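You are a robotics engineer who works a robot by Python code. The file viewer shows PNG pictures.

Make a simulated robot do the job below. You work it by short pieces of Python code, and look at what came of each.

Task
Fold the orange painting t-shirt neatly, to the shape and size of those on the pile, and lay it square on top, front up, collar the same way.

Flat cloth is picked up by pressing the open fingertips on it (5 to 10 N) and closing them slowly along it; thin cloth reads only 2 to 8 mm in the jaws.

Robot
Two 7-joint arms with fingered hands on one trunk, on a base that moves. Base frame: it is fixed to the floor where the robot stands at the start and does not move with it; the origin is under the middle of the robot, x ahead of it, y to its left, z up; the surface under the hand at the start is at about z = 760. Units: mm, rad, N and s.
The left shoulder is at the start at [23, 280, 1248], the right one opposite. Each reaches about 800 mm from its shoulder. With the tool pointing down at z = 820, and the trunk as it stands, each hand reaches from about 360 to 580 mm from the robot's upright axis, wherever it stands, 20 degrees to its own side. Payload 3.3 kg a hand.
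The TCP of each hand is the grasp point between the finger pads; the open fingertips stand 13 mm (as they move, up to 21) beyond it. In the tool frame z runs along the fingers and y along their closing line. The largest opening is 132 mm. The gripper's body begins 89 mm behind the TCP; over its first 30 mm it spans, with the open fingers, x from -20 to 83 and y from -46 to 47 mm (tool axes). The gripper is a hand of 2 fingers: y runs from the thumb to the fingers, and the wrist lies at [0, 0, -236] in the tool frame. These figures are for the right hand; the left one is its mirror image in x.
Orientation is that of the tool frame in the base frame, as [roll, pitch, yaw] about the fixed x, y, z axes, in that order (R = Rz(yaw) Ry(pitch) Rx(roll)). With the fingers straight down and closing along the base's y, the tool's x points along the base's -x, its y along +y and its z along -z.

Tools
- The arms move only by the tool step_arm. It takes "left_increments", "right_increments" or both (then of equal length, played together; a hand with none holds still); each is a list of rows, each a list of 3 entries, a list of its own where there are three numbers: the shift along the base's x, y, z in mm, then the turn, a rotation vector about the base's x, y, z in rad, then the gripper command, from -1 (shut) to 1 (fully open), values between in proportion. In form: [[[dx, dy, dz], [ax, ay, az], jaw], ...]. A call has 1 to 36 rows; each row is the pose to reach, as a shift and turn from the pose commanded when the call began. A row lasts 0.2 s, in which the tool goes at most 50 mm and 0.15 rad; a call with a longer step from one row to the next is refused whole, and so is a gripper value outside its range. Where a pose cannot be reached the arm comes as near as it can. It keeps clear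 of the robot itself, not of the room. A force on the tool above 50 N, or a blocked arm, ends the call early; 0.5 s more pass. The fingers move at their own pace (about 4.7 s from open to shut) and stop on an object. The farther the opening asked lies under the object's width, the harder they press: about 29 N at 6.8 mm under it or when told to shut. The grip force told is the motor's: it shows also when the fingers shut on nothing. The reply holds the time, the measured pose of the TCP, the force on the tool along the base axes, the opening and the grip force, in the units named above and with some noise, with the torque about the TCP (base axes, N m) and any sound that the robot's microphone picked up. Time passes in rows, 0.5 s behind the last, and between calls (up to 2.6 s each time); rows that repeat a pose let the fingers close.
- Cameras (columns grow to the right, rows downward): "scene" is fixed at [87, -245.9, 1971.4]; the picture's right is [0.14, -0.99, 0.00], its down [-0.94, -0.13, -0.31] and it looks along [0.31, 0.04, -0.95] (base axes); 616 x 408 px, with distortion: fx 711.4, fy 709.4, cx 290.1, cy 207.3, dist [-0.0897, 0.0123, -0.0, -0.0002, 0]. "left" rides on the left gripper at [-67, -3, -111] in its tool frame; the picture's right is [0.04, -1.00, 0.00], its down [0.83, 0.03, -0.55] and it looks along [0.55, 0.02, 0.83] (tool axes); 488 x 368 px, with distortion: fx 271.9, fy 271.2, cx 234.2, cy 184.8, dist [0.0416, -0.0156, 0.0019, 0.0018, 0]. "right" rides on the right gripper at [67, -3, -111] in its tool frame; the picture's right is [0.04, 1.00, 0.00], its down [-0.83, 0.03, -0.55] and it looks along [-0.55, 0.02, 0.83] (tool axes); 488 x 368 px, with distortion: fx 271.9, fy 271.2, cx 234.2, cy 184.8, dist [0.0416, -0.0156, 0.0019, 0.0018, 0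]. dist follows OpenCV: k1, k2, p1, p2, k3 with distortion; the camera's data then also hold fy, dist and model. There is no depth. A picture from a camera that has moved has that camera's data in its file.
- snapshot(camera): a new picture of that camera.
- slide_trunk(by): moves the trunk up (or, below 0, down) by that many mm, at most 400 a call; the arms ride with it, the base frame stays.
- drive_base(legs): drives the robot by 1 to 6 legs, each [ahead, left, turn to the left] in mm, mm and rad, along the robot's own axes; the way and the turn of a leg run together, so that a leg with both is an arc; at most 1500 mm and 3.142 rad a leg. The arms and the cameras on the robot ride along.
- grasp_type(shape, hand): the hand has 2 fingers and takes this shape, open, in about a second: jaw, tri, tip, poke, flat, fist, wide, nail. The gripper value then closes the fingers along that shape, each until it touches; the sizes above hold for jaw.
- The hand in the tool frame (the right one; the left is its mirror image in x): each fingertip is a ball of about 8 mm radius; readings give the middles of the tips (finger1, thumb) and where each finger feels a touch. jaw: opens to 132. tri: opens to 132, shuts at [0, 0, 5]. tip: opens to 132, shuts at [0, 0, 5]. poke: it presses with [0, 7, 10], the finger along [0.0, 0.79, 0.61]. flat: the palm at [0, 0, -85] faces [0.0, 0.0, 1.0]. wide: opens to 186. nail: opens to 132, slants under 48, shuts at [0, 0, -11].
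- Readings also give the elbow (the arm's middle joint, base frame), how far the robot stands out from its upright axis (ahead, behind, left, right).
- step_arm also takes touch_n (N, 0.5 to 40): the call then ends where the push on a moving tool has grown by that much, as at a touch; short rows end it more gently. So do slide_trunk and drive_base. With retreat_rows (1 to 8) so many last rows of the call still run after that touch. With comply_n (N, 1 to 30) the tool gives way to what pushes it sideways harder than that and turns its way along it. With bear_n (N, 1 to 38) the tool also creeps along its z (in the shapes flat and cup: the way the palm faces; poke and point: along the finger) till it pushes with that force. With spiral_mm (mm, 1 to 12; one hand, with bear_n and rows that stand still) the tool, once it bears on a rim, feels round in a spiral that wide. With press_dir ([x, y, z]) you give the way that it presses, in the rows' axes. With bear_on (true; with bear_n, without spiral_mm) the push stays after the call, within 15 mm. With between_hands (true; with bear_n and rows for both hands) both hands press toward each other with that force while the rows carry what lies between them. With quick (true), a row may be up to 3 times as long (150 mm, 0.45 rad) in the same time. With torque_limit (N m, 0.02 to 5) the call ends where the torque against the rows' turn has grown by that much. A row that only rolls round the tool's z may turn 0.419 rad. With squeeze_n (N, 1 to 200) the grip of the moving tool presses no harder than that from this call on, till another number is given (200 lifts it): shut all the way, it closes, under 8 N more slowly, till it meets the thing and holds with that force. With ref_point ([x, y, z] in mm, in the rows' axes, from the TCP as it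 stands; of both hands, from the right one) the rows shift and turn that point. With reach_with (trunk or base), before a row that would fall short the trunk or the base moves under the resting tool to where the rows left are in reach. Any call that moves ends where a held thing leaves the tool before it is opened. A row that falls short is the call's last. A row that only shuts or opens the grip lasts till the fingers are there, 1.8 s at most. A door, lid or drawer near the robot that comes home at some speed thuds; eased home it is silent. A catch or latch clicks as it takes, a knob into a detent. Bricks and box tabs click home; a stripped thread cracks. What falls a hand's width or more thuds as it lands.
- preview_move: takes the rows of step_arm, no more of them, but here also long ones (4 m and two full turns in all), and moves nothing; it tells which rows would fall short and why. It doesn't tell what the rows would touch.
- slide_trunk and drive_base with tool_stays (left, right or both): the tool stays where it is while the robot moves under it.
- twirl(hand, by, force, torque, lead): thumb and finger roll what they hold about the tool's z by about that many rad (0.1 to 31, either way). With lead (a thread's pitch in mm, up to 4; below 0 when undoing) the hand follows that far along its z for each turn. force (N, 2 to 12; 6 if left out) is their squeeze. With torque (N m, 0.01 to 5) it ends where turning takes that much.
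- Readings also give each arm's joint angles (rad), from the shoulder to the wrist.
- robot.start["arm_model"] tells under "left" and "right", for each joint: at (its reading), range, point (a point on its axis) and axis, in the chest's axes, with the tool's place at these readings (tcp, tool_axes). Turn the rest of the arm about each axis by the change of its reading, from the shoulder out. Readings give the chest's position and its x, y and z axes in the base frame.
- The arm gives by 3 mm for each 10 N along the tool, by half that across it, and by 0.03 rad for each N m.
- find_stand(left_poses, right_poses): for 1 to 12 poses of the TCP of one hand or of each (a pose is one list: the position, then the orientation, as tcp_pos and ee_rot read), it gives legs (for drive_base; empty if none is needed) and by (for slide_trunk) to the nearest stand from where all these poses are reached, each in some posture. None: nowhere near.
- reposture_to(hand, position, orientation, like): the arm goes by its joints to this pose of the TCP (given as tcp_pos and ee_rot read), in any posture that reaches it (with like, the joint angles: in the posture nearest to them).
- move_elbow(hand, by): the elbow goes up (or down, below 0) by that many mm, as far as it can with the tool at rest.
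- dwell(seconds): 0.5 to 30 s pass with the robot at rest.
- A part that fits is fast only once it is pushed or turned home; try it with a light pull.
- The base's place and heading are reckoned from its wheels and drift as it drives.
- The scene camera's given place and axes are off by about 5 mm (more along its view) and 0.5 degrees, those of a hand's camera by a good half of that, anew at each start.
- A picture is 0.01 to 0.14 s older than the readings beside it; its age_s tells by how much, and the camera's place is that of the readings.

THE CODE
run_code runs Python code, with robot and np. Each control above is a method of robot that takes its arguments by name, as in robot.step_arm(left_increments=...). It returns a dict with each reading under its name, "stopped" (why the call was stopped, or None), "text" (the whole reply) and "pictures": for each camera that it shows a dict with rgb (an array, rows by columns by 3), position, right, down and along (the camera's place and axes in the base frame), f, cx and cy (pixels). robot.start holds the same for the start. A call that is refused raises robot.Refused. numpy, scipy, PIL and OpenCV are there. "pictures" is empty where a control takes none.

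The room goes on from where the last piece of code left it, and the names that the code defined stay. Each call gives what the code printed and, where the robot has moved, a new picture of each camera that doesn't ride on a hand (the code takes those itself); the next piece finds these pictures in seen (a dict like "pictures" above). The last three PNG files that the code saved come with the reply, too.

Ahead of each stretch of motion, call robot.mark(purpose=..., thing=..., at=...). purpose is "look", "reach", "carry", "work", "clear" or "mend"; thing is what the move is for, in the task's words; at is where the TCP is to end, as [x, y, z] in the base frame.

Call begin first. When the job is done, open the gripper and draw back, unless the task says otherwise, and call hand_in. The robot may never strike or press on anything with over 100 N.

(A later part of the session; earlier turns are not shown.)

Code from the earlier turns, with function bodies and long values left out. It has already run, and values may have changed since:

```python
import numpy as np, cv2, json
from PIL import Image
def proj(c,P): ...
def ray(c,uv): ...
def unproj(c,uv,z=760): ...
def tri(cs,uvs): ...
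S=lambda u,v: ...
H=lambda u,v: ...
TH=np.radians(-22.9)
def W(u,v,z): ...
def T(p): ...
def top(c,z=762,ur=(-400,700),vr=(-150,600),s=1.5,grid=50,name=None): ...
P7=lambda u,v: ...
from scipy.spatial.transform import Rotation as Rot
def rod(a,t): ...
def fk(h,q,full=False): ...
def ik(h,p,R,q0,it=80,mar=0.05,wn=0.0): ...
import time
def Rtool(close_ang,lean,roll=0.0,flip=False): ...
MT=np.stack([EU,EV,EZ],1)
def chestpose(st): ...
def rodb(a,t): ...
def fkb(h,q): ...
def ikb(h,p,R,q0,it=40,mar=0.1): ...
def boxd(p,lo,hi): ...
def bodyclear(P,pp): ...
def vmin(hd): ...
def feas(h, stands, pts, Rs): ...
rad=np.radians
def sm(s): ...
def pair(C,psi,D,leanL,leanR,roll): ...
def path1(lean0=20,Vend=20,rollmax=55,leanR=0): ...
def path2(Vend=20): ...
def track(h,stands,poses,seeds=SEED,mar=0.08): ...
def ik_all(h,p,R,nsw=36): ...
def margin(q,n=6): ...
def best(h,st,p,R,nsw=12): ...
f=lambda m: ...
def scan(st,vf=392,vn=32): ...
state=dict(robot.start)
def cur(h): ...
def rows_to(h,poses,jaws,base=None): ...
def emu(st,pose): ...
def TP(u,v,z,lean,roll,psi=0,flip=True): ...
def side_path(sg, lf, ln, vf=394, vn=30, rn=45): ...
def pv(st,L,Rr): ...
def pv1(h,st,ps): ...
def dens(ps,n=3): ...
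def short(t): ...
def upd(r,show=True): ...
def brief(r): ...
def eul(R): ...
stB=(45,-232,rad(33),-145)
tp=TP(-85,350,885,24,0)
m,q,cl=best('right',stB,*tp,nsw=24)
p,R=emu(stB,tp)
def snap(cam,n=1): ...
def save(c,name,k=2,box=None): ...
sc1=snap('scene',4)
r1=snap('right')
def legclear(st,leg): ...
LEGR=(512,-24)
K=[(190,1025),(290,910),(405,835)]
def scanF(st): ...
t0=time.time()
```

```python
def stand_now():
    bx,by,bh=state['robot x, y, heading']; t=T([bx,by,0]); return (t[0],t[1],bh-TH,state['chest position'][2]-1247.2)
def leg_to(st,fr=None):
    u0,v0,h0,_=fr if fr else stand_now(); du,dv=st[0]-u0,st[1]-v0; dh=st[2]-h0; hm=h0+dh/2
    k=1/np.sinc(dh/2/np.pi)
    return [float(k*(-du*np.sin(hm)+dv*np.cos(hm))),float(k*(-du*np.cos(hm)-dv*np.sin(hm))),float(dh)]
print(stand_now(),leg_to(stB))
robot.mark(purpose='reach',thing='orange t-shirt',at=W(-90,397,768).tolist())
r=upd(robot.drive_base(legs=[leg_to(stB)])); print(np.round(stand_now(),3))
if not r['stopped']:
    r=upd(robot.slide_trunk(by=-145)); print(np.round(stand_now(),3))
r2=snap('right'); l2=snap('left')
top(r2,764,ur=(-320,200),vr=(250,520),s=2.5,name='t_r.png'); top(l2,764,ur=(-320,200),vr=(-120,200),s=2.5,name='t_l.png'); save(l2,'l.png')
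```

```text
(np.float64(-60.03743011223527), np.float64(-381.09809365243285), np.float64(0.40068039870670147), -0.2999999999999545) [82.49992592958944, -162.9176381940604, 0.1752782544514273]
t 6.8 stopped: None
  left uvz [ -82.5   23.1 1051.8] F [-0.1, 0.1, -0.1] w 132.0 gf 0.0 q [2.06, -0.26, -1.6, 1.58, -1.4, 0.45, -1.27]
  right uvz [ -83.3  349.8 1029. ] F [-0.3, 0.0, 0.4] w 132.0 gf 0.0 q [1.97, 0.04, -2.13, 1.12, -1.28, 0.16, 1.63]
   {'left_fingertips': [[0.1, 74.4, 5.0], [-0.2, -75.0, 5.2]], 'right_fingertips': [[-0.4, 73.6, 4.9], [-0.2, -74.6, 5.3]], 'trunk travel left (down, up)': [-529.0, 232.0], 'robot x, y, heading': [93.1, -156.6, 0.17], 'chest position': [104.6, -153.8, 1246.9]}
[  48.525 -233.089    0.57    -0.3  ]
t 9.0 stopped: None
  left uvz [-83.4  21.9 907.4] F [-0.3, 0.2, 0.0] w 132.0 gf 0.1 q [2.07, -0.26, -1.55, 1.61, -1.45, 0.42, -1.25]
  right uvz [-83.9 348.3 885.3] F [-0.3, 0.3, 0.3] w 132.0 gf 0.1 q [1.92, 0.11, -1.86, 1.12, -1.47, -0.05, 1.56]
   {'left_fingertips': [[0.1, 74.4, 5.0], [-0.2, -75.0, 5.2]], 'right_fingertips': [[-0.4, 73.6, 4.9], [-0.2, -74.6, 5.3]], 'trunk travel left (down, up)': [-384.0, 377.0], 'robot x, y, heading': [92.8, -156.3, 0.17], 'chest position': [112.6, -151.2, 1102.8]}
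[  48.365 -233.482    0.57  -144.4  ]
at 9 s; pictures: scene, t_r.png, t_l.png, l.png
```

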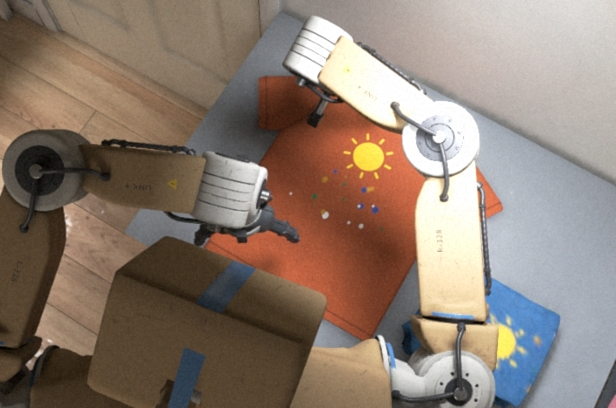

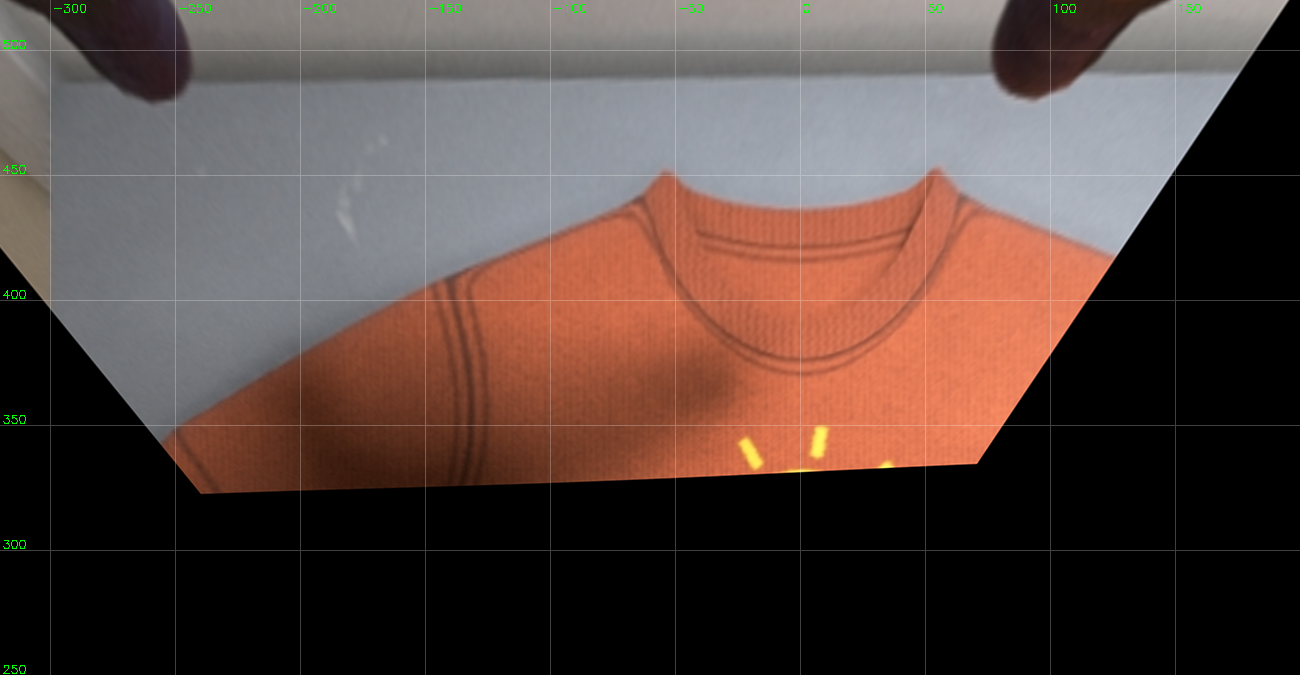

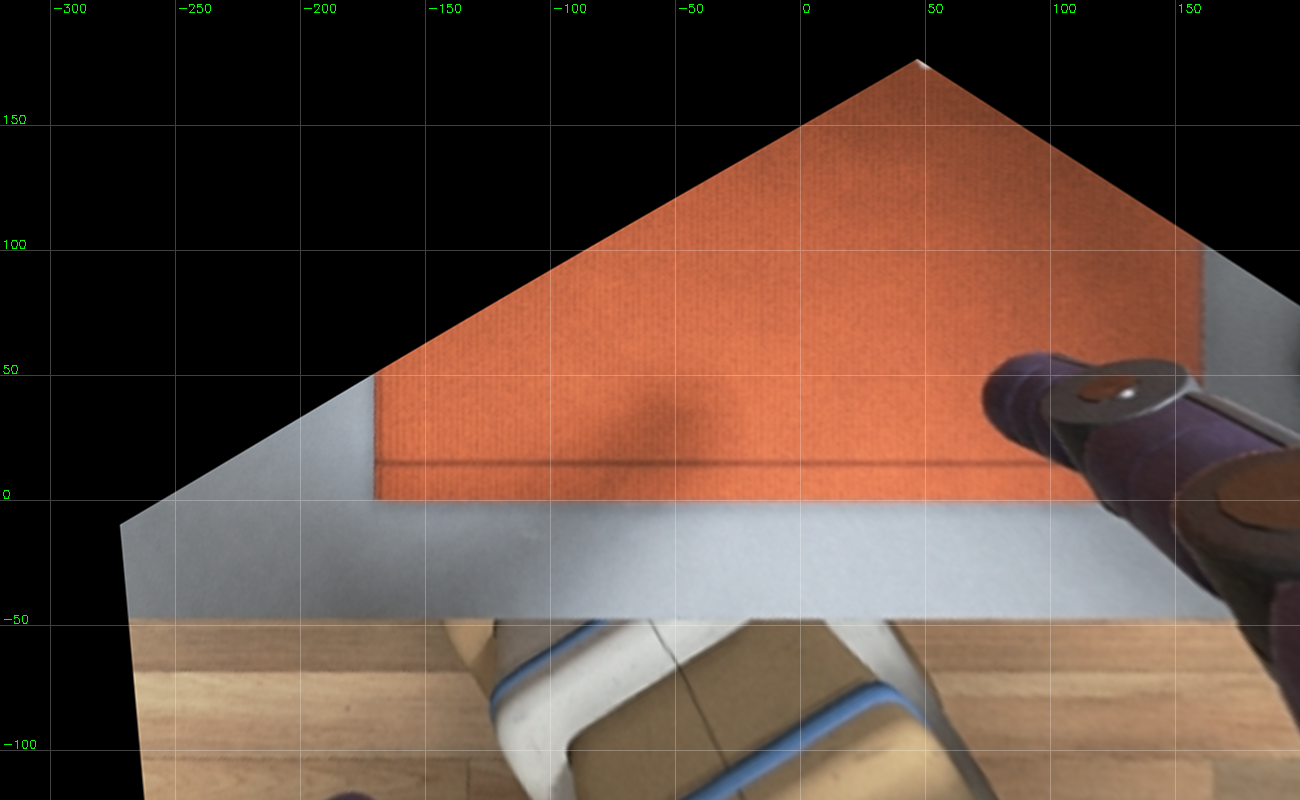

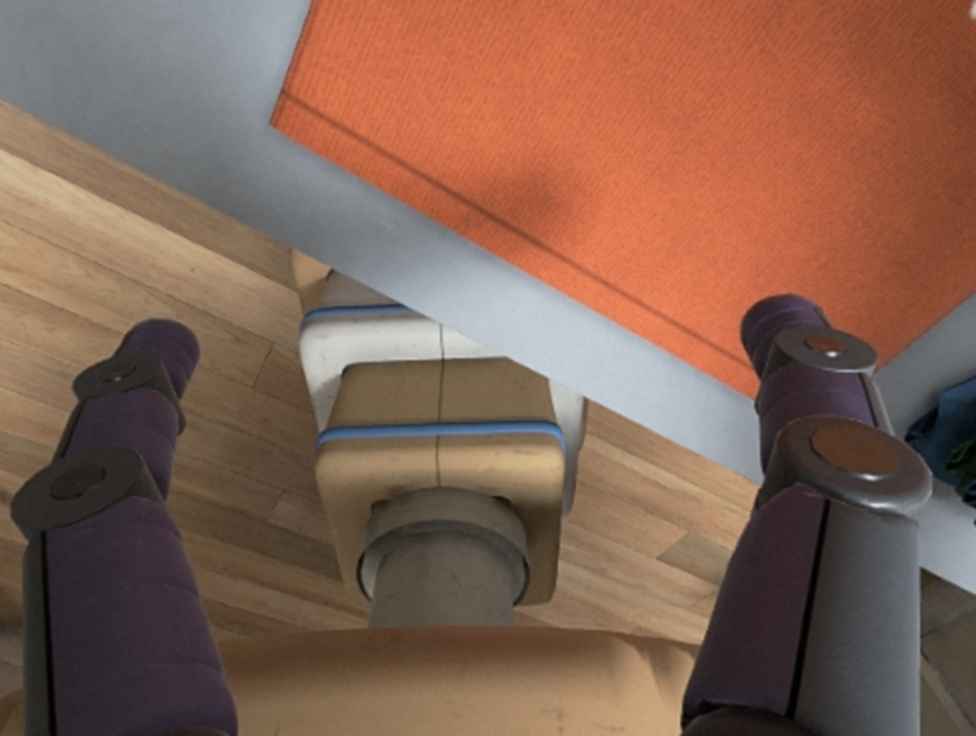

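```python
def J(w): return float(np.clip(w/66-1,-1,1))
def B(tp):
    """table-frame fingertip pose -> base TCP pose"""
    p,R=tp; Rb=MT@R
    return W(*p)-5*Rb[:,2],Rb
def tipnow(h):
    p,R=cur(h); return T(p+5*R[:,2])
def interp(a,b,s):
    w=Rot.from_matrix(b[1]@a[1].T).as_rotvec()
    return a[0]+(b[0]-a[0])*s,Rot.from_rotvec(w*s).as_matrix()@a[1]
CMD={}
def go(L=None,R=None,jl=None,jr=None,preview=False,show=True,**kw):
    a={}
    if L is not None: a['left_increments']=rows_to('left',L,jl,CMD.get('left'))
    if R is not None: a['right_increments']=rows_to('right',R,jr,CMD.get('right'))
    if preview:
        t=robot.preview_move(**a)['text']; return '\n'.join(l for l in t.split('\n') if 'fingertips' not in l)
    r=upd(robot.step_arm(**a,**kw),show)
    for h,ps in(('left',L),('right',R)):
        if ps is not None:
            if r['stopped'] or kw.get('bear_n') or np.linalg.norm(cur(h)[0]-ps[-1][0])>6: CMD.pop(h,None)
            else: CMD[h]=ps[-1]
    return r
def start(h): return CMD.get(h) or cur(h)
def line(h,goal,n,rot_early=1.0):
    a=start(h); out=[]
    for s in np.linspace(0,1,n+1)[1:]:
        out.append((interp(a,goal,sm(s))[0],interp(a,goal,sm(s/rot_early))[1]))
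    return out
LF,LN=24,8
gL=B(TP(-95,28,783,LN,0)); gR=B(TP(-91,399,783,LF,0))
L=line('left',gL,15,.8); R=line('right',gR,15,.8)
print(go(L,R,J(40),J(40),preview=True))
robot.mark(purpose='reach',thing='orange t-shirt',at=B(TP(-91,399,771,LF,0))[0].tolist())
r=go(L,R,J(40),J(40))
print(tipnow('left'),tipnow('right'))
r3=snap('right'); l3=snap('left'); save(r3,'r.png'); save(l3,'l.png')
a=top(r3,764,ur=(-200,20),vr=(330,480),s=3,grid=25); b=top(l3,764,ur=(-200,20),vr=(-60,90),s=3,grid=25); Image.fromarray(np.vstack([a,b])).save('t.png')
```

```text
every row is in reach
t 13.0 stopped: None
  left uvz [-95.2  26.4 788.3] F [-0.2, -0.1, -0.1] w 38.7 gf 0.0 q [1.92, -0.26, -1.89, 1.82, -1.11, 0.04, -1.64]
  right uvz [-91.5 397.6 786.6] F [-0.3, -0.2, 0.5] w 39.3 gf 0.1 q [1.72, 0.0, -2.1, 0.76, -1.17, 0.02, 1.39]
   {'left_fingertips': [[0.5, 27.1, 5.2], [0.0, -27.4, 5.0]], 'right_fingertips': [[-0.9, 28.2, 4.7], [0.1, -28.5, 4.6]], "left joints allow a turn about the tool's z of": [0.349, -4.712], "right joints allow a turn about the tool's z of": [4.887, -4.712], 'trunk travel left (down, up)': [-384.0, 377.0], 'robot x, y, heading': [92.8, -156.3, 0.17], 'chest position': [113.1, -151.0, 1101.8]}
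[-95.17612156  27.13044993 783.34756645] [-91.54670745 399.65295718 782.03251958]
at 13 s; pictures: scene, r.png, l.png, t.png
```

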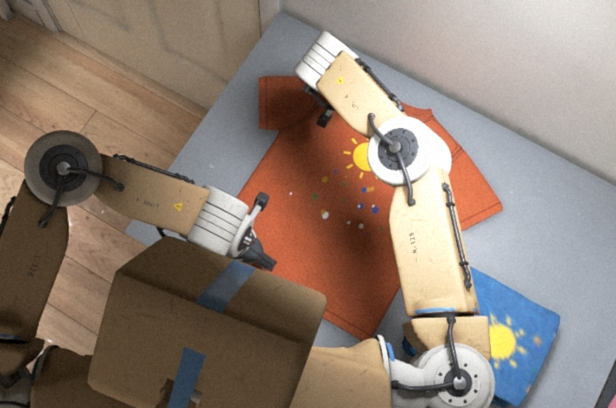

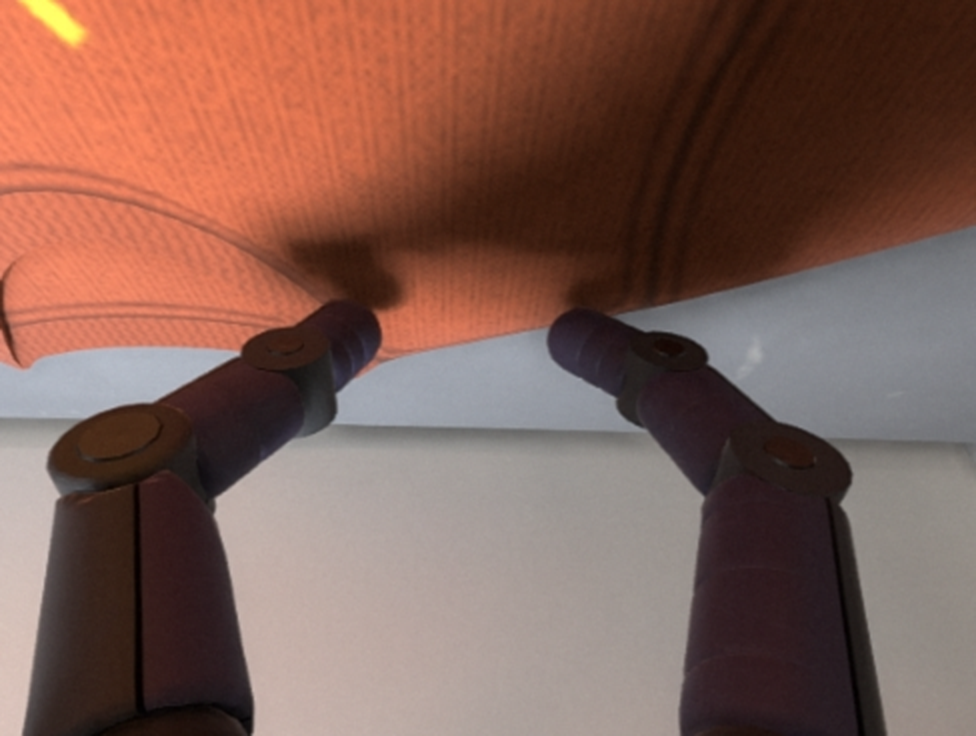

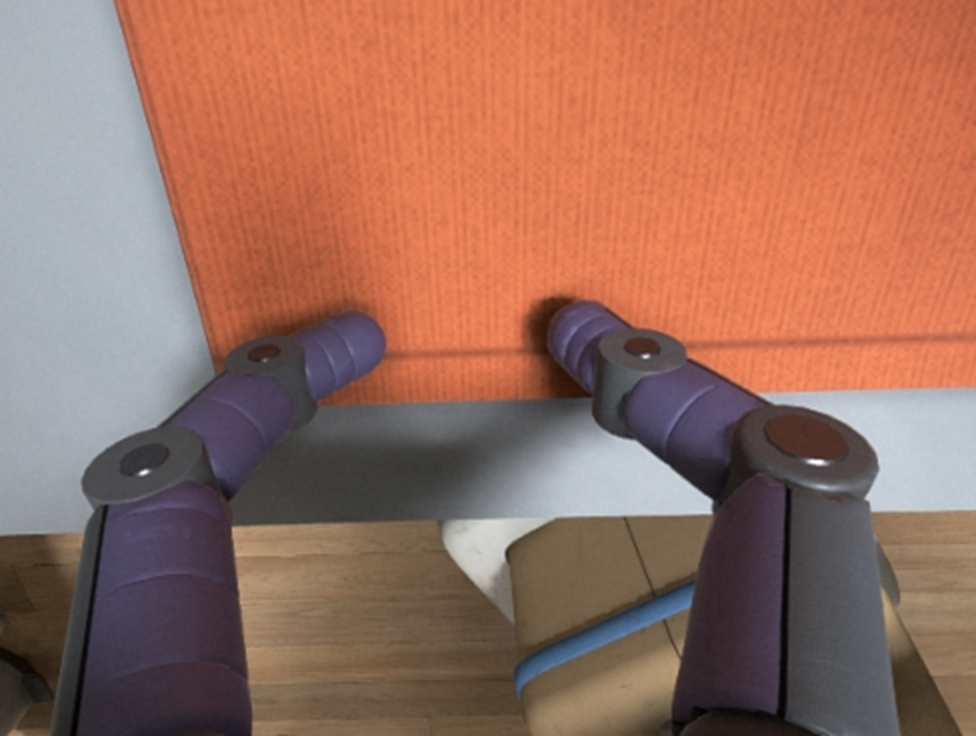

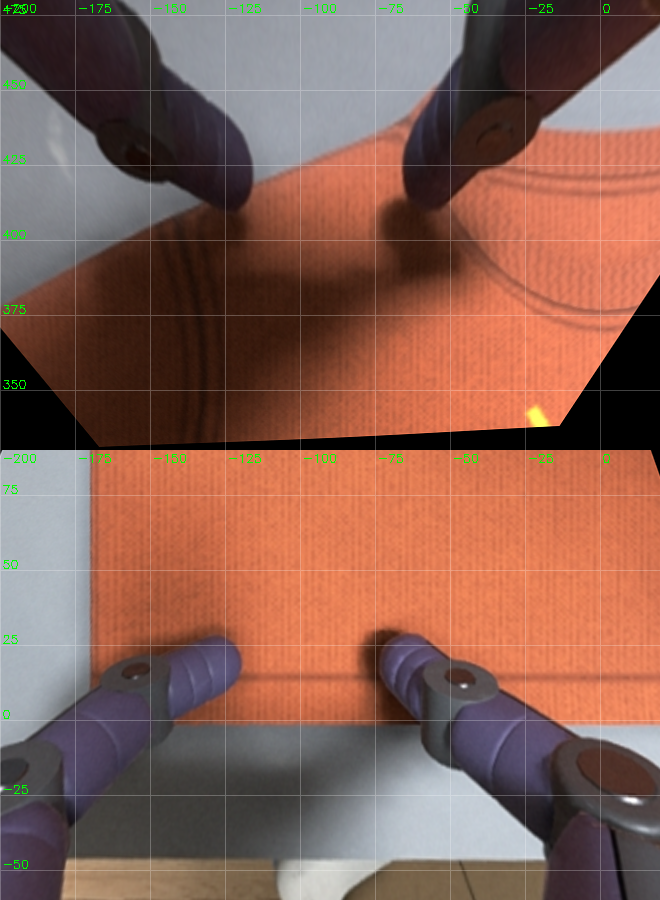

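```python
def still(n,j): 
    js=[j]*n if np.isscalar(j) else j
    return [[[0,0,0],[0,0,0],float(x)] for x in js]
robot.mark(purpose='reach',thing='orange t-shirt',at=B(TP(-91,399,771,LF,0))[0].tolist())
rows=[[[0,0,-z],[0,0,0],J(40)] for z in(4,7,8,8,8,8,8)]
r=upd(robot.step_arm(left_increments=rows,right_increments=rows,bear_n=7,press_dir=[0,0,-1])); CMD.clear()
print(tipnow('left'),tipnow('right')); print(r['text'][-600:])
```

```text
t 14.8 stopped: None
  left uvz [-94.9  26.  775.3] F [-0.1, 0.4, 6.8] w 41.0 gf 0.1 q [1.89, -0.26, -1.92, 1.81, -1.1, 0.01, -1.65]
  right uvz [-91.5 397.4 775.3] F [0.1, -0.4, 7.4] w 39.9 gf 0.0 q [1.69, -0.01, -2.11, 0.73, -1.15, 0.02, 1.39]
   {'left_mean force': [-0.41, 0.68, 7.52], 'left_fingertips': [[0.5, 27.1, 5.2], [0.0, -28.5, 3.8]], 'right_mean force': [0.42, -0.46, 7.66], 'right_fingertips': [[-0.9, 28.2, 4.7], [0.6, -28.7, 5.2]], "left joints allow a turn about the tool's z of": [0.175, -4.712], "right joints allow a turn about the tool's z of": [4.712, -4.712], 'trunk travel left (down, up)': [-384.0, 377.0], 'robot x, y, heading': [92.8, -156.3, 0.17], 'chest position': [111.9, -150.9, 1101.9]}
[-94.89947155  26.7186458  770.3489263 ] [-91.46392497 399.48242893 770.73864241]
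9.9
right_finger_force: 0.0
right_shape: jaw
right_fingertips: [[-0.9, 28.2, 4.7], [0.6, -28.7, 5.2]]
right_joint angles: [1.691, -0.007, -2.108, 0.733, -1.15, 0.016, 1.386]
right_elbow: [458.0, -348.0, 1105.0]
left joints allow a turn about the tool's z of: [0.175, -4.712]
right joints allow a turn about the tool's z of: [4.712, -4.712]
trunk travel left (down, up): [-384.0, 377.0]
robot x, y, heading: [92.8, -156.3, 0.17]
stands out: [640.0, 310.0, 340.0, 340.0]
chest position: [111.9, -150.9, 1101.9]
chest axes: [[0.9834, 0.1703, -0.0628], [-0.1706, 0.9853, 0.0005], [0.0619, 0.0103, 0.998]]
at 15 s; pictures: scene
```

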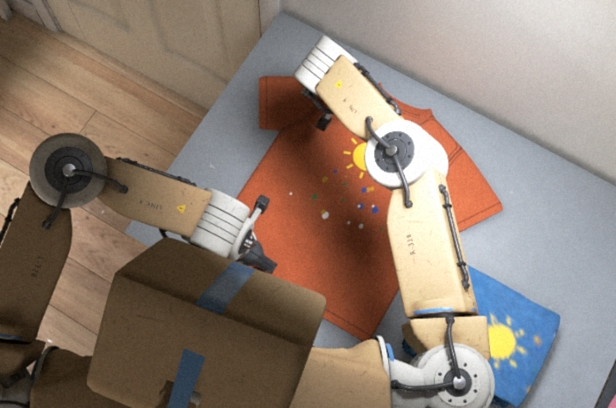

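```python
robot.mark(purpose='work',thing='orange t-shirt',at=cur('right')[0].tolist())
js=[J(w) for w in np.linspace(36,0,10)]+[-1]*3
r=upd(robot.step_arm(left_increments=still(0,js),right_increments=still(0,js),bear_n=7,press_dir=[0,0,-1]))
print(tipnow('left'),tipnow('right'))
r4=snap('right'); l4=snap('left'); save(r4,'r.png'); save(l4,'l.png')
```

```text
t 20.8 stopped: None
  left uvz [-94.4  25.9 773.3] F [0.0, -0.2, 7.0] w 11.7 gf 29.2 q [1.89, -0.26, -1.92, 1.81, -1.09, 0.0, -1.65]
  right uvz [-90.9 398.1 773.5] F [-1.2, -0.7, 6.6] w 11.1 gf 29.7 q [1.68, -0.01, -2.11, 0.72, -1.15, 0.02, 1.38]
   {'left_mean force': [0.01, -0.13, 7.38], 'left_fingertips': [[0.5, 6.8, 2.0], [0.0, -9.8, 1.8]], 'right_mean force': [-0.95, -0.36, 7.02], 'right_fingertips': [[-0.5, 8.0, 2.2], [0.1, -10.0, 2.2]], 'right_touch': [None, [4.1, -10.9, 11.3]], "left joints allow a turn about the tool's z of": [0.175, -4.712], "right joints allow a turn about the tool's z of": [4.712, -4.712], 'trunk travel left (down, up)': [-384.0, 377.0], 'robot x, y, heading': [92.8, -156.3, 0.17], 'chest position': [111.8, -151.0, 1101.9]}
[-94.39427569  26.60294212 768.34969763] [-90.87668563 400.15765577 768.93660217]
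at 21 s; pictures: scene, r.png, l.png
```

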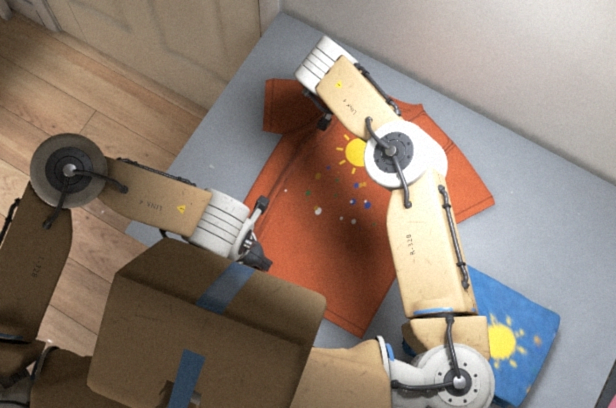

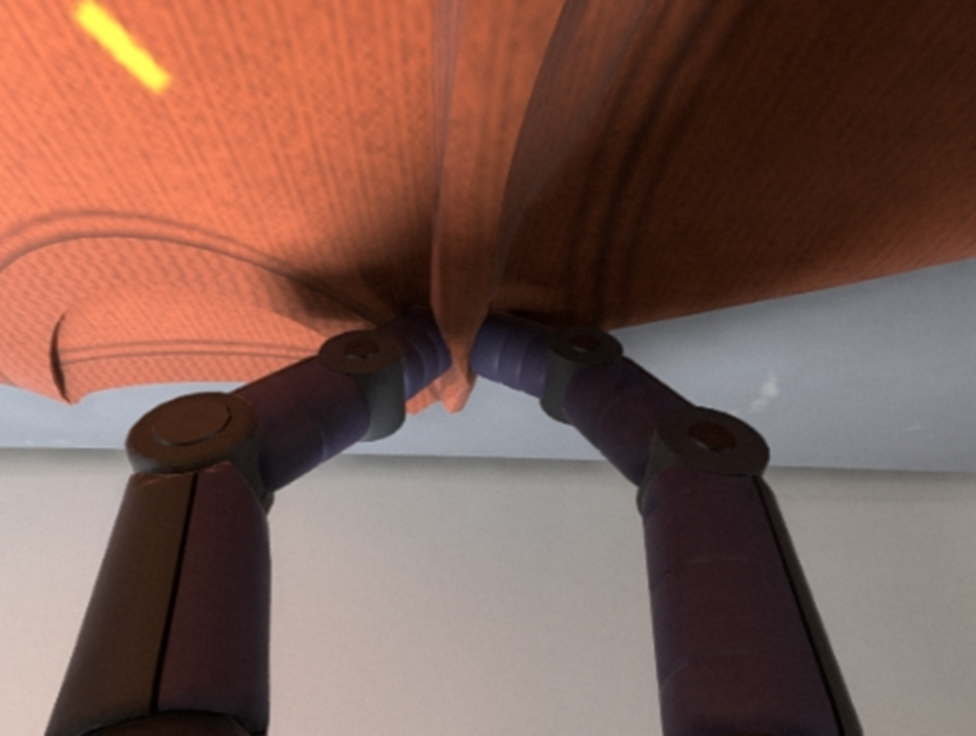

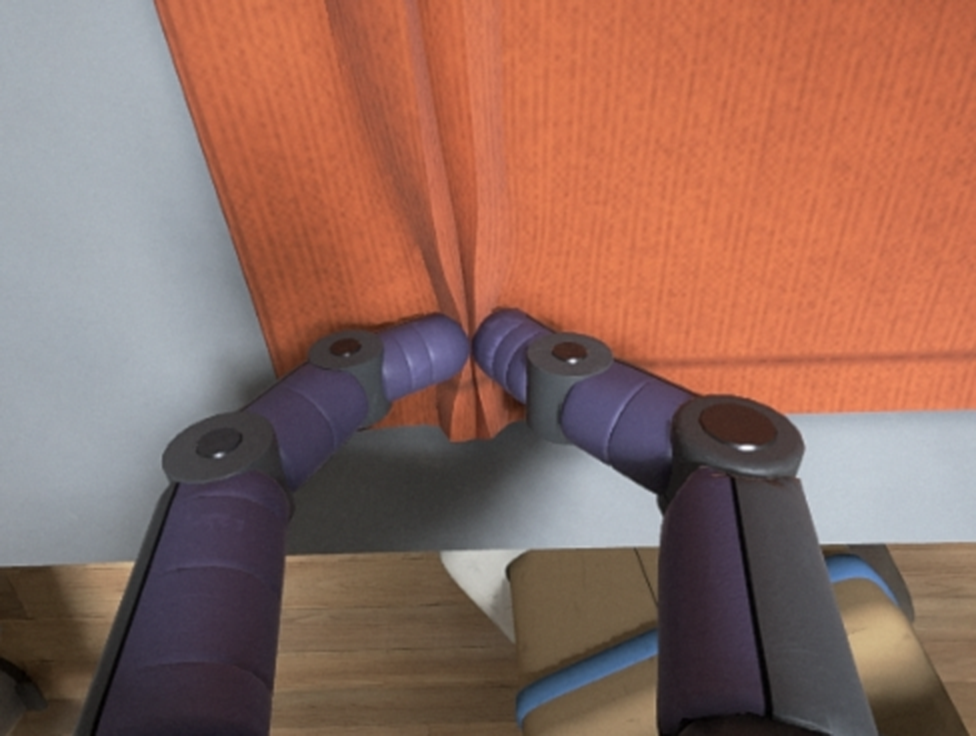

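```python
from scipy.interpolate import PchipInterpolator as Pch
def spline(keys,n,ease=True):
    K=np.array(keys,float); d=np.r_[0,np.cumsum(np.linalg.norm(np.diff(K[:,:3],axis=0),axis=1)+1e-6)]; d/=d[-1]
    s=np.linspace(0,1,n+1)[1:]
    if ease: s=.5*s+.5*sm(s)
    return Pch(d,K)(s)
def poses(arr,flip=True): return [B(TP(a[0],a[1],a[2],a[3],a[4],a[5] if len(a)>5 else 0,flip)) for a in arr]
def side_keys(un,uf,vn,vf,prof,sg):
    # prof rows: (inward shift, tip z, near roll, far roll, stretch)
    N=[(un-sg*a,vn-e/2,z,LN,-sg*rn) for a,z,rn,rf,e in prof]; F=[(uf-sg*a,vf+e/2,z,LF,-sg*rf) for a,z,rn,rf,e in prof]
    return N,F
up=[(0,769,0,0,0),(10,810,4,0,3),(60,880,18,0,4),(120,918,30,0,4),(168,928,36,0,4)]
dn=[(168,928,36,0,4),(150,895,36,0,4),(80,820,32,5,4),(35,790,26,10,4),(-2,778,22,12,4)]
N,F=side_keys(-94.4,-90.9,26.6,400,up,-1); Lu,Ru=poses(spline(N,16)),poses(spline(F,16))
N,F=side_keys(-94.4,-90.9,26.6,400,dn,-1); Ld,Rd_=poses(spline(N,18)),poses(spline(F,18))
t=go(Lu+Ld,Ru+Rd_,-1,-1,preview=True); print(t)
if 'every row' in t:
    robot.mark(purpose='work',thing='orange t-shirt',at=Ru[-1][0].tolist())
    r=go(Lu,Ru,-1,-1); print(tipnow('left'),tipnow('right'))
    r5=snap('right'); l5=snap('left'); save(r5,'r.png'); save(l5,'l.png'); save(snap('scene',2),'s.png',3,(150,30,560,380))
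```

```text
right hand would fall short: row 31, 32, 33, 34 (row 31: joint 3 at its end (1 is at the shoulder); short by 5.0 mm and 0.0 rad; another posture of the arm reaches the last pose; with reach_with the robot looks for a place from which the rows are in reach)
at 21 s; pictures: scene
```

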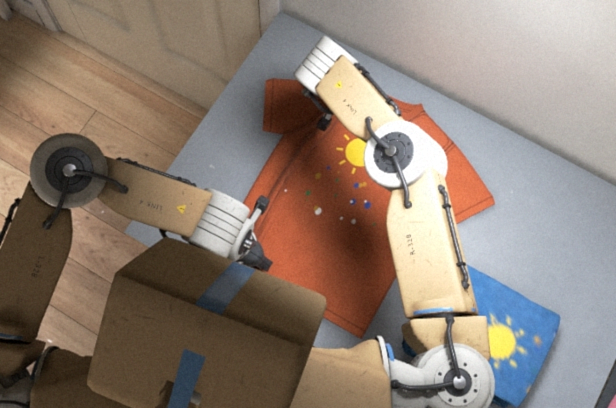

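```python
dn=[(168,928,36,0,4),(150,895,36,0,4),(80,820,32,0,4),(35,790,26,0,4),(-2,776,20,0,4)]
N,F=side_keys(-94.4,-90.9,26.6,400,dn,-1); Ld,Rd_=poses(spline(N,18)),poses(spline(F,18))
t=go(Lu+Ld,Ru+Rd_,-1,-1,preview=True); print(t)
if 'every row' in t:
    robot.mark(purpose='work',thing='orange t-shirt',at=Ru[-1][0].tolist())
    r=go(Lu,Ru,-1,-1); print(tipnow('left'),tipnow('right'))
    r5=snap('right'); l5=snap('left'); save(r5,'r.png'); save(l5,'l.png'); save(snap('scene',2),'s.png',3,(150,30,560,380))
```

```text
every row is in reach
t 24.9 stopped: None
  left uvz [ 70.5  24.5 929. ] F [-0.1, -0.1, -0.4] w 10.0 gf 28.5 q [1.9, -0.15, -1.51, 1.82, -0.88, 0.19, -1.63]
  right uvz [ 77.9 399.6 929. ] F [-0.4, 0.2, 0.3] w 10.5 gf 29.3 q [2.25, 0.6, -2.15, 1.62, -1.32, 0.07, 1.51]
   {'left_fingertips': [[0.2, 6.0, 2.8], [0.1, -10.2, 3.0]], 'right_fingertips': [[-0.5, 8.0, 2.2], [-0.5, -10.0, 3.0]], "left joints allow a turn about the tool's z of": [1.571, -4.712], "right joints allow a turn about the tool's z of": [1.571, -4.538], 'trunk travel left (down, up)': [-384.0, 377.0], 'robot x, y, heading': [92.8, -156.3, 0.17], 'chest position': [112.7, -152.2, 1101.2]}
[ 73.45344619  25.02035374 924.97676906] [ 77.9271812  401.64937704 924.42846524]
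at 26 s; pictures: scene, r.png, l.png, s.png
```

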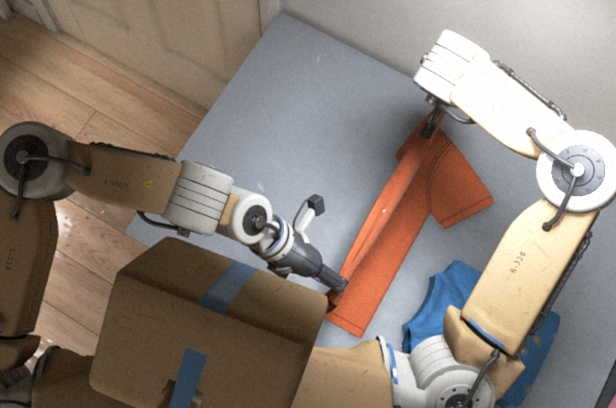

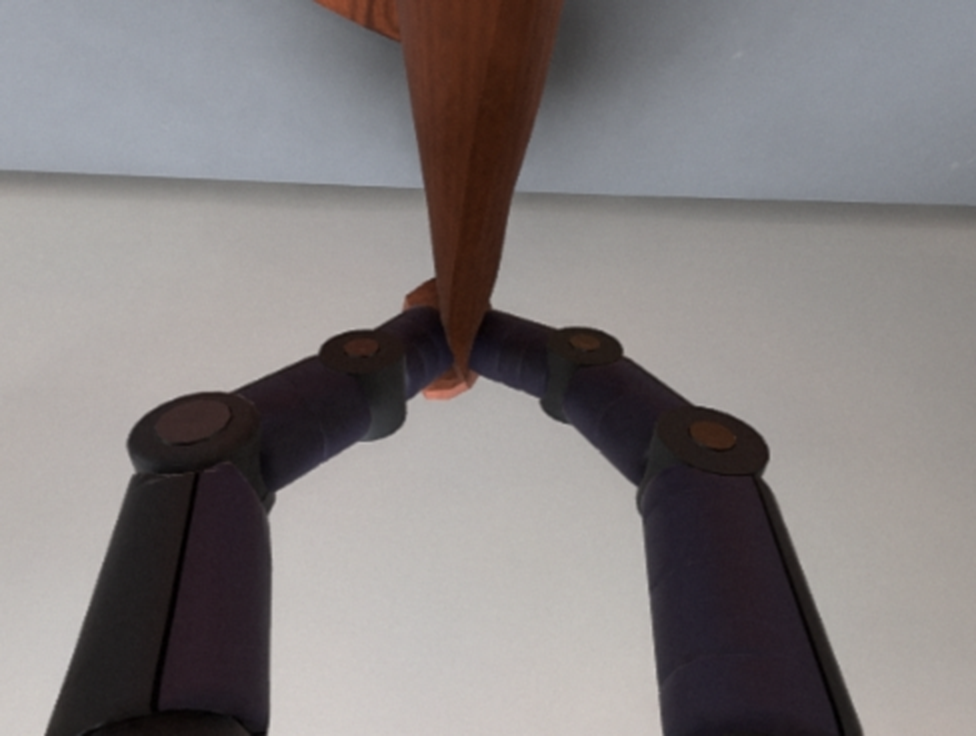

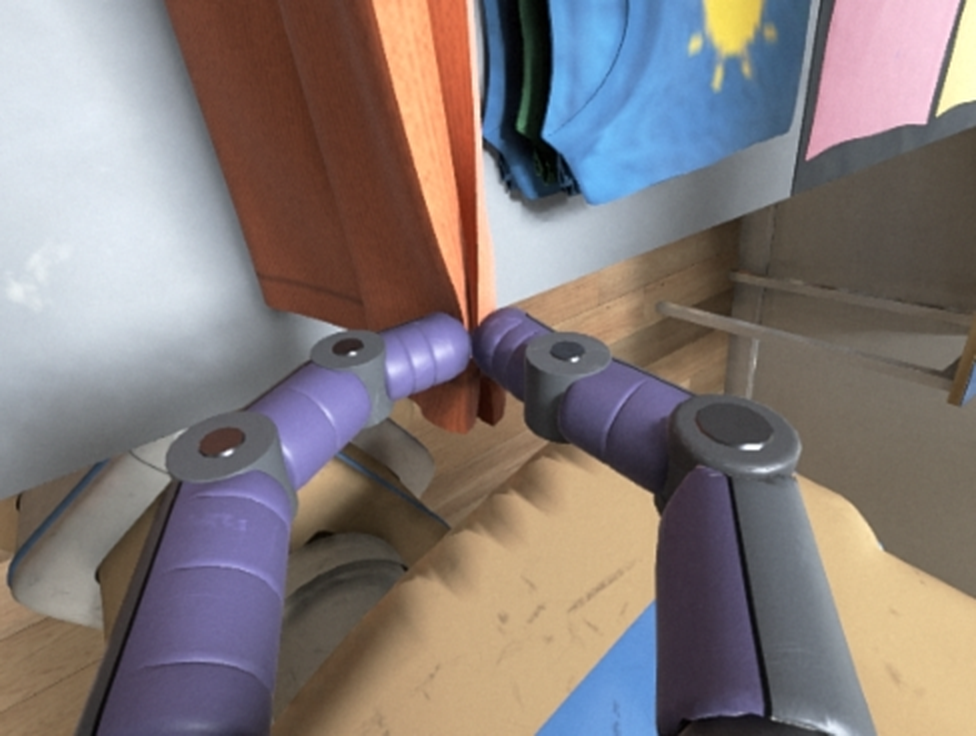

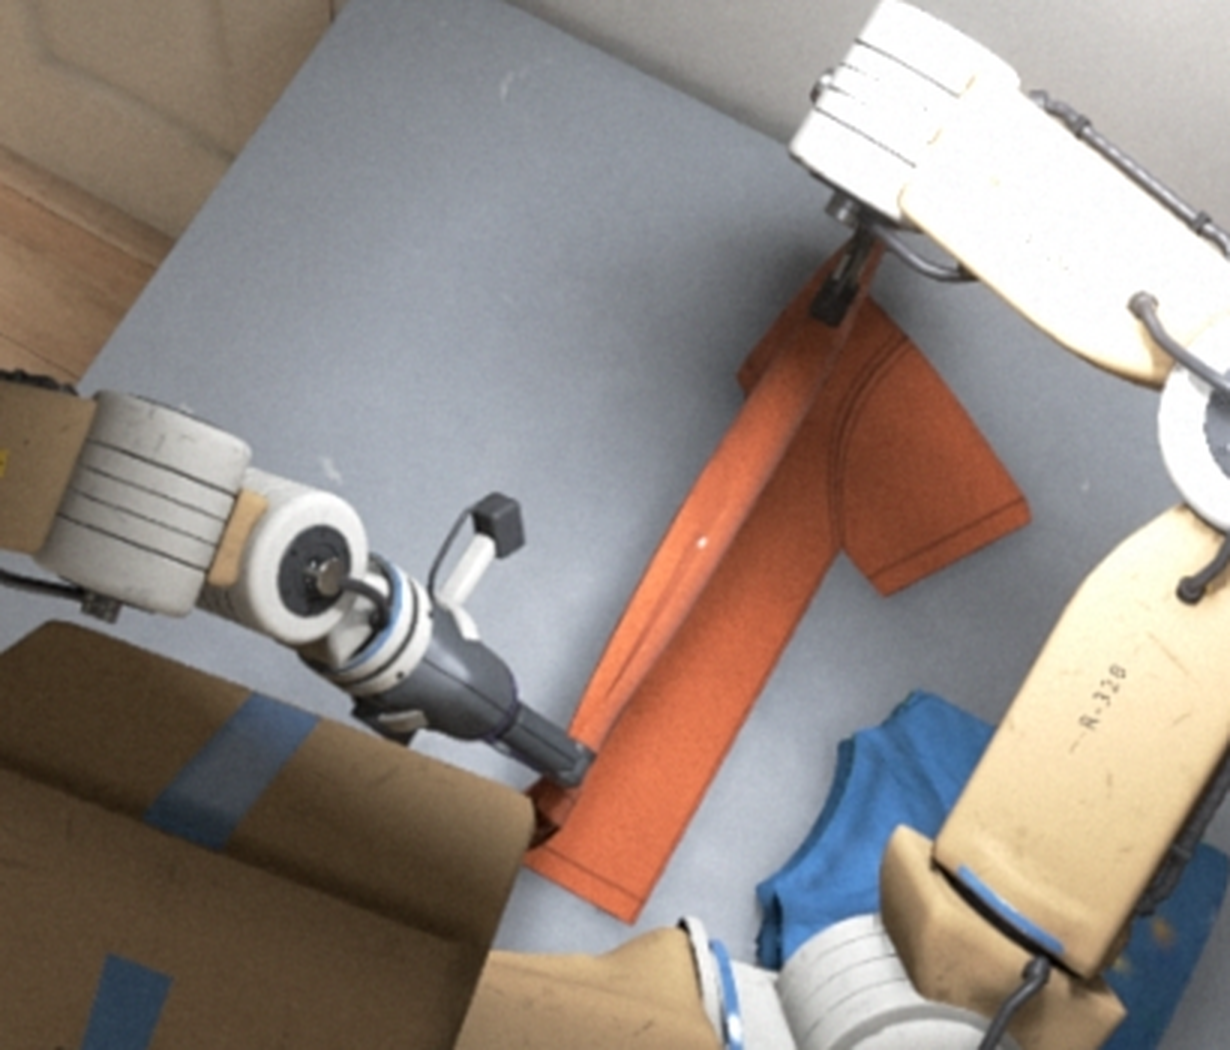

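```python
sc5=snap('scene',4)
for z in(762,775,790,810):
    print(z,T(unproj(sc5,[(150+738/3,30+378/3),(150+748/3,30+398/3)],z)).round().tolist())
for z in(850,865,880):
    print(z,T(unproj(l5,[H(267,305),H(165,0)],z)).round().tolist())
print('body hem corner, sleeve',T(unproj(sc5,[(150+634/3,30+923/3),(150+1030/3,30+518/3),(150+525/3,30+858/3)],763)).round().tolist())
print('chair foot, table leg foot, cabinet',T(unproj(l5,[H(660,307),H(735,277),H(742,400)],0)).round().tolist(), T(unproj(l5,[H(793,195),H(975,115)],760)).round().tolist())
save(sc5,'s.png',8,(340,80,500,230))
Image.fromarray(l5['rgb'][60:300,280:488]).resize((1040,1200),Image.LANCZOS).point(lambda x:255*(x/255)**.7).save('l.png')
```

```text
762 [[44.0, 326.0, 762.0], [55.0, 317.0, 762.0]]
775 [[45.0, 320.0, 775.0], [56.0, 312.0, 775.0]]
790 [[46.0, 313.0, 790.0], [57.0, 305.0, 790.0]]
810 [[47.0, 305.0, 810.0], [58.0, 296.0, 810.0]]
850 [[45.0, 25.0, 850.0], [44.0, 107.0, 850.0]]
865 [[42.0, 29.0, 865.0], [41.0, 105.0, 865.0]]
880 [[39.0, 34.0, 880.0], [38.0, 102.0, 880.0]]
body hem corner, sleeve [[151.0, 2.0, 763.0], [238.0, 336.0, 763.0], [79.0, 2.0, 763.0]]
chair foot, table leg foot, cabinet [[1371.0, -604.0, 0.0], [1770.0, -620.0, 0.0], [1910.0, -1184.0, 0.0]] [[549.0, -48.0, 760.0], [957.0, -34.0, 760.0]]
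at 26 s; pictures: s.png, l.png
```

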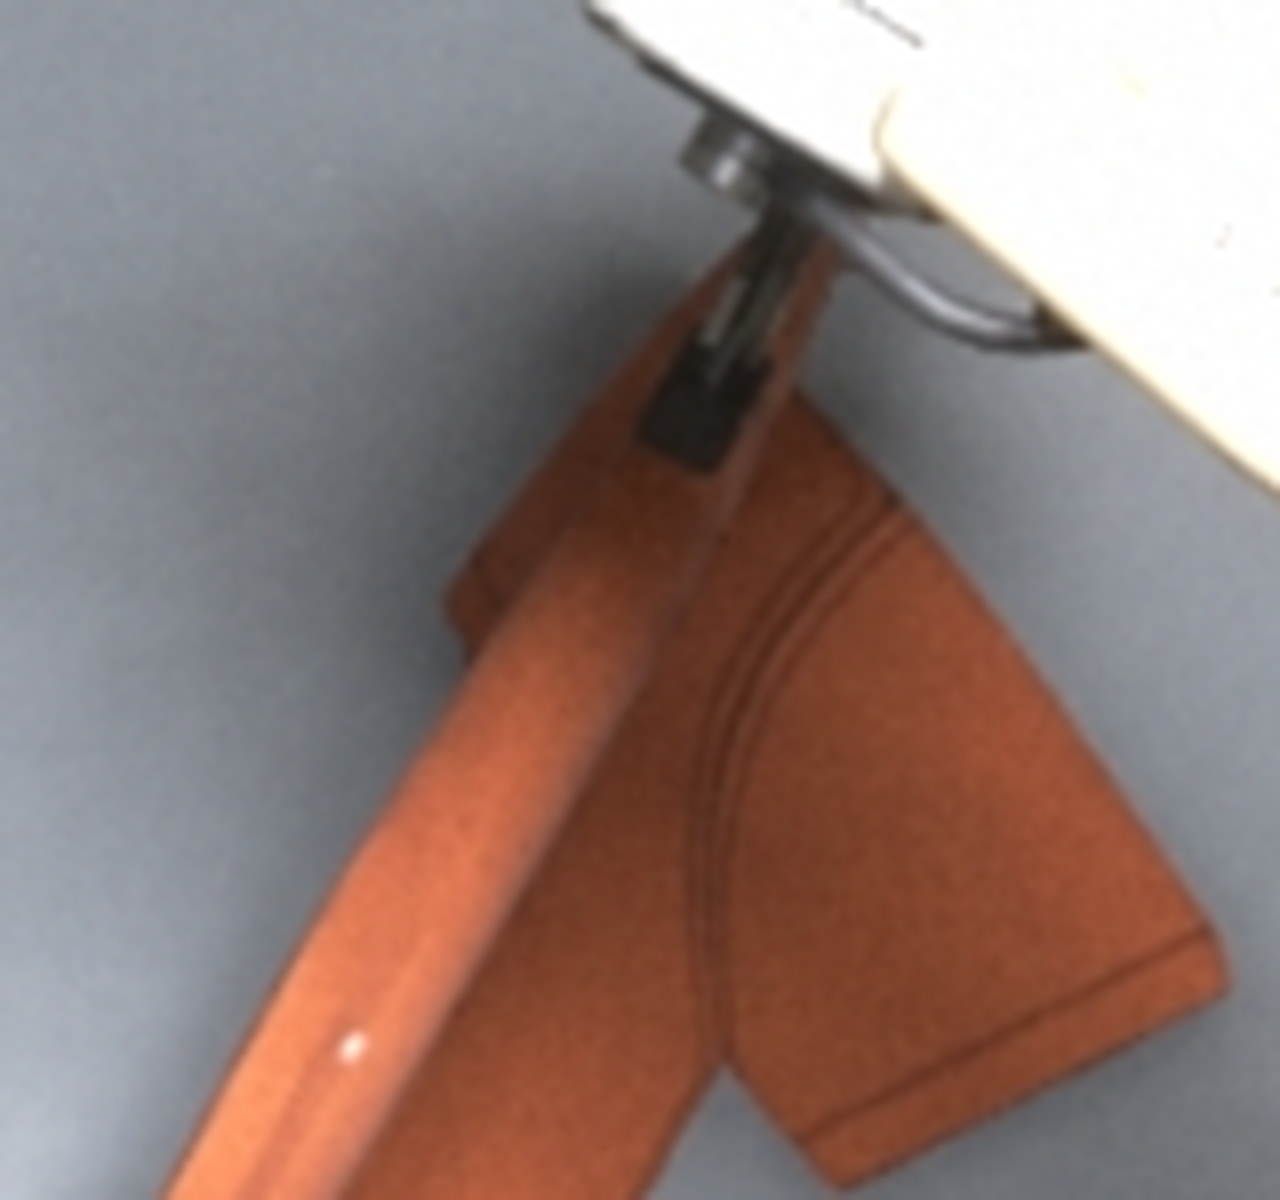

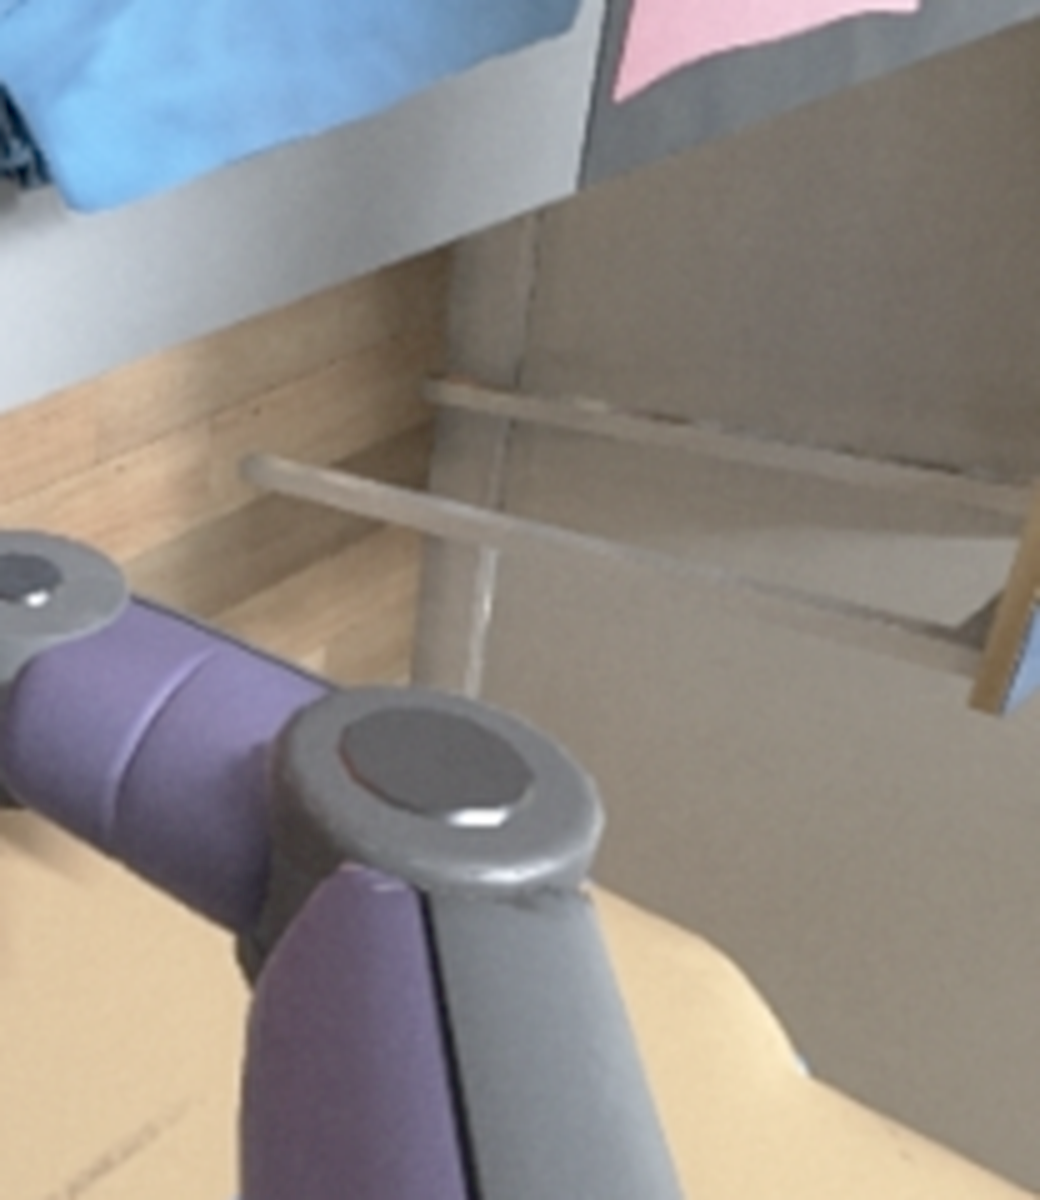

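```python
dn=[(168,928,36,0,4),(165,907,36,0,4),(122,884,36,0,4),(98,850,35,0,4),(82,821,33,0,4),(44,807,30,0,4)]
N,F=side_keys(-94.4,-90.9,26.6,400,dn,-1); Ld,Rd_=poses(spline(N,17)),poses(spline(F,17))
t=go(Ld,Rd_,-1,-1,preview=True); print(t)
if 'every row' in t:
    robot.mark(purpose='work',thing='orange t-shirt',at=B(TP(-95,402,775,LF,0))[0].tolist())
    r=go(Ld,Rd_,-1,-1); print(tipnow('left'),tipnow('right'))
    r6=snap('right'); l6=snap('left'); save(r6,'r.png'); save(l6,'l.png'); save(snap('scene',2),'s.png',3,(150,30,560,380))
```

```text
every row is in reach
t 29.8 stopped: None
  left uvz [-53.1  24.  808.2] F [-0.3, -0.2, -0.2] w 10.0 gf 28.9 q [1.7, 0.13, -1.78, 1.91, -0.83, 0.06, -1.96]
  right uvz [-47.5 399.9 808.9] F [-0.6, 0.1, 0.4] w 10.5 gf 29.1 q [1.87, 0.18, -2.18, 1.14, -1.13, 0.02, 1.55]
   {'left_fingertips': [[0.2, 6.0, 2.8], [0.1, -10.2, 3.0]], 'right_fingertips': [[-0.5, 8.0, 2.2], [-0.5, -10.0, 3.0]], "left joints allow a turn about the tool's z of": [1.222, -5.061], "right joints allow a turn about the tool's z of": [1.745, -4.712], 'trunk travel left (down, up)': [-384.0, 377.0], 'robot x, y, heading': [92.8, -156.3, 0.17], 'chest position': [113.2, -150.7, 1101.0]}
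[-50.6306199   24.59222505 803.90984115] [-47.47361966 401.98383889 804.33251916]
at 30 s; pictures: scene, r.png, l.png, s.png
```

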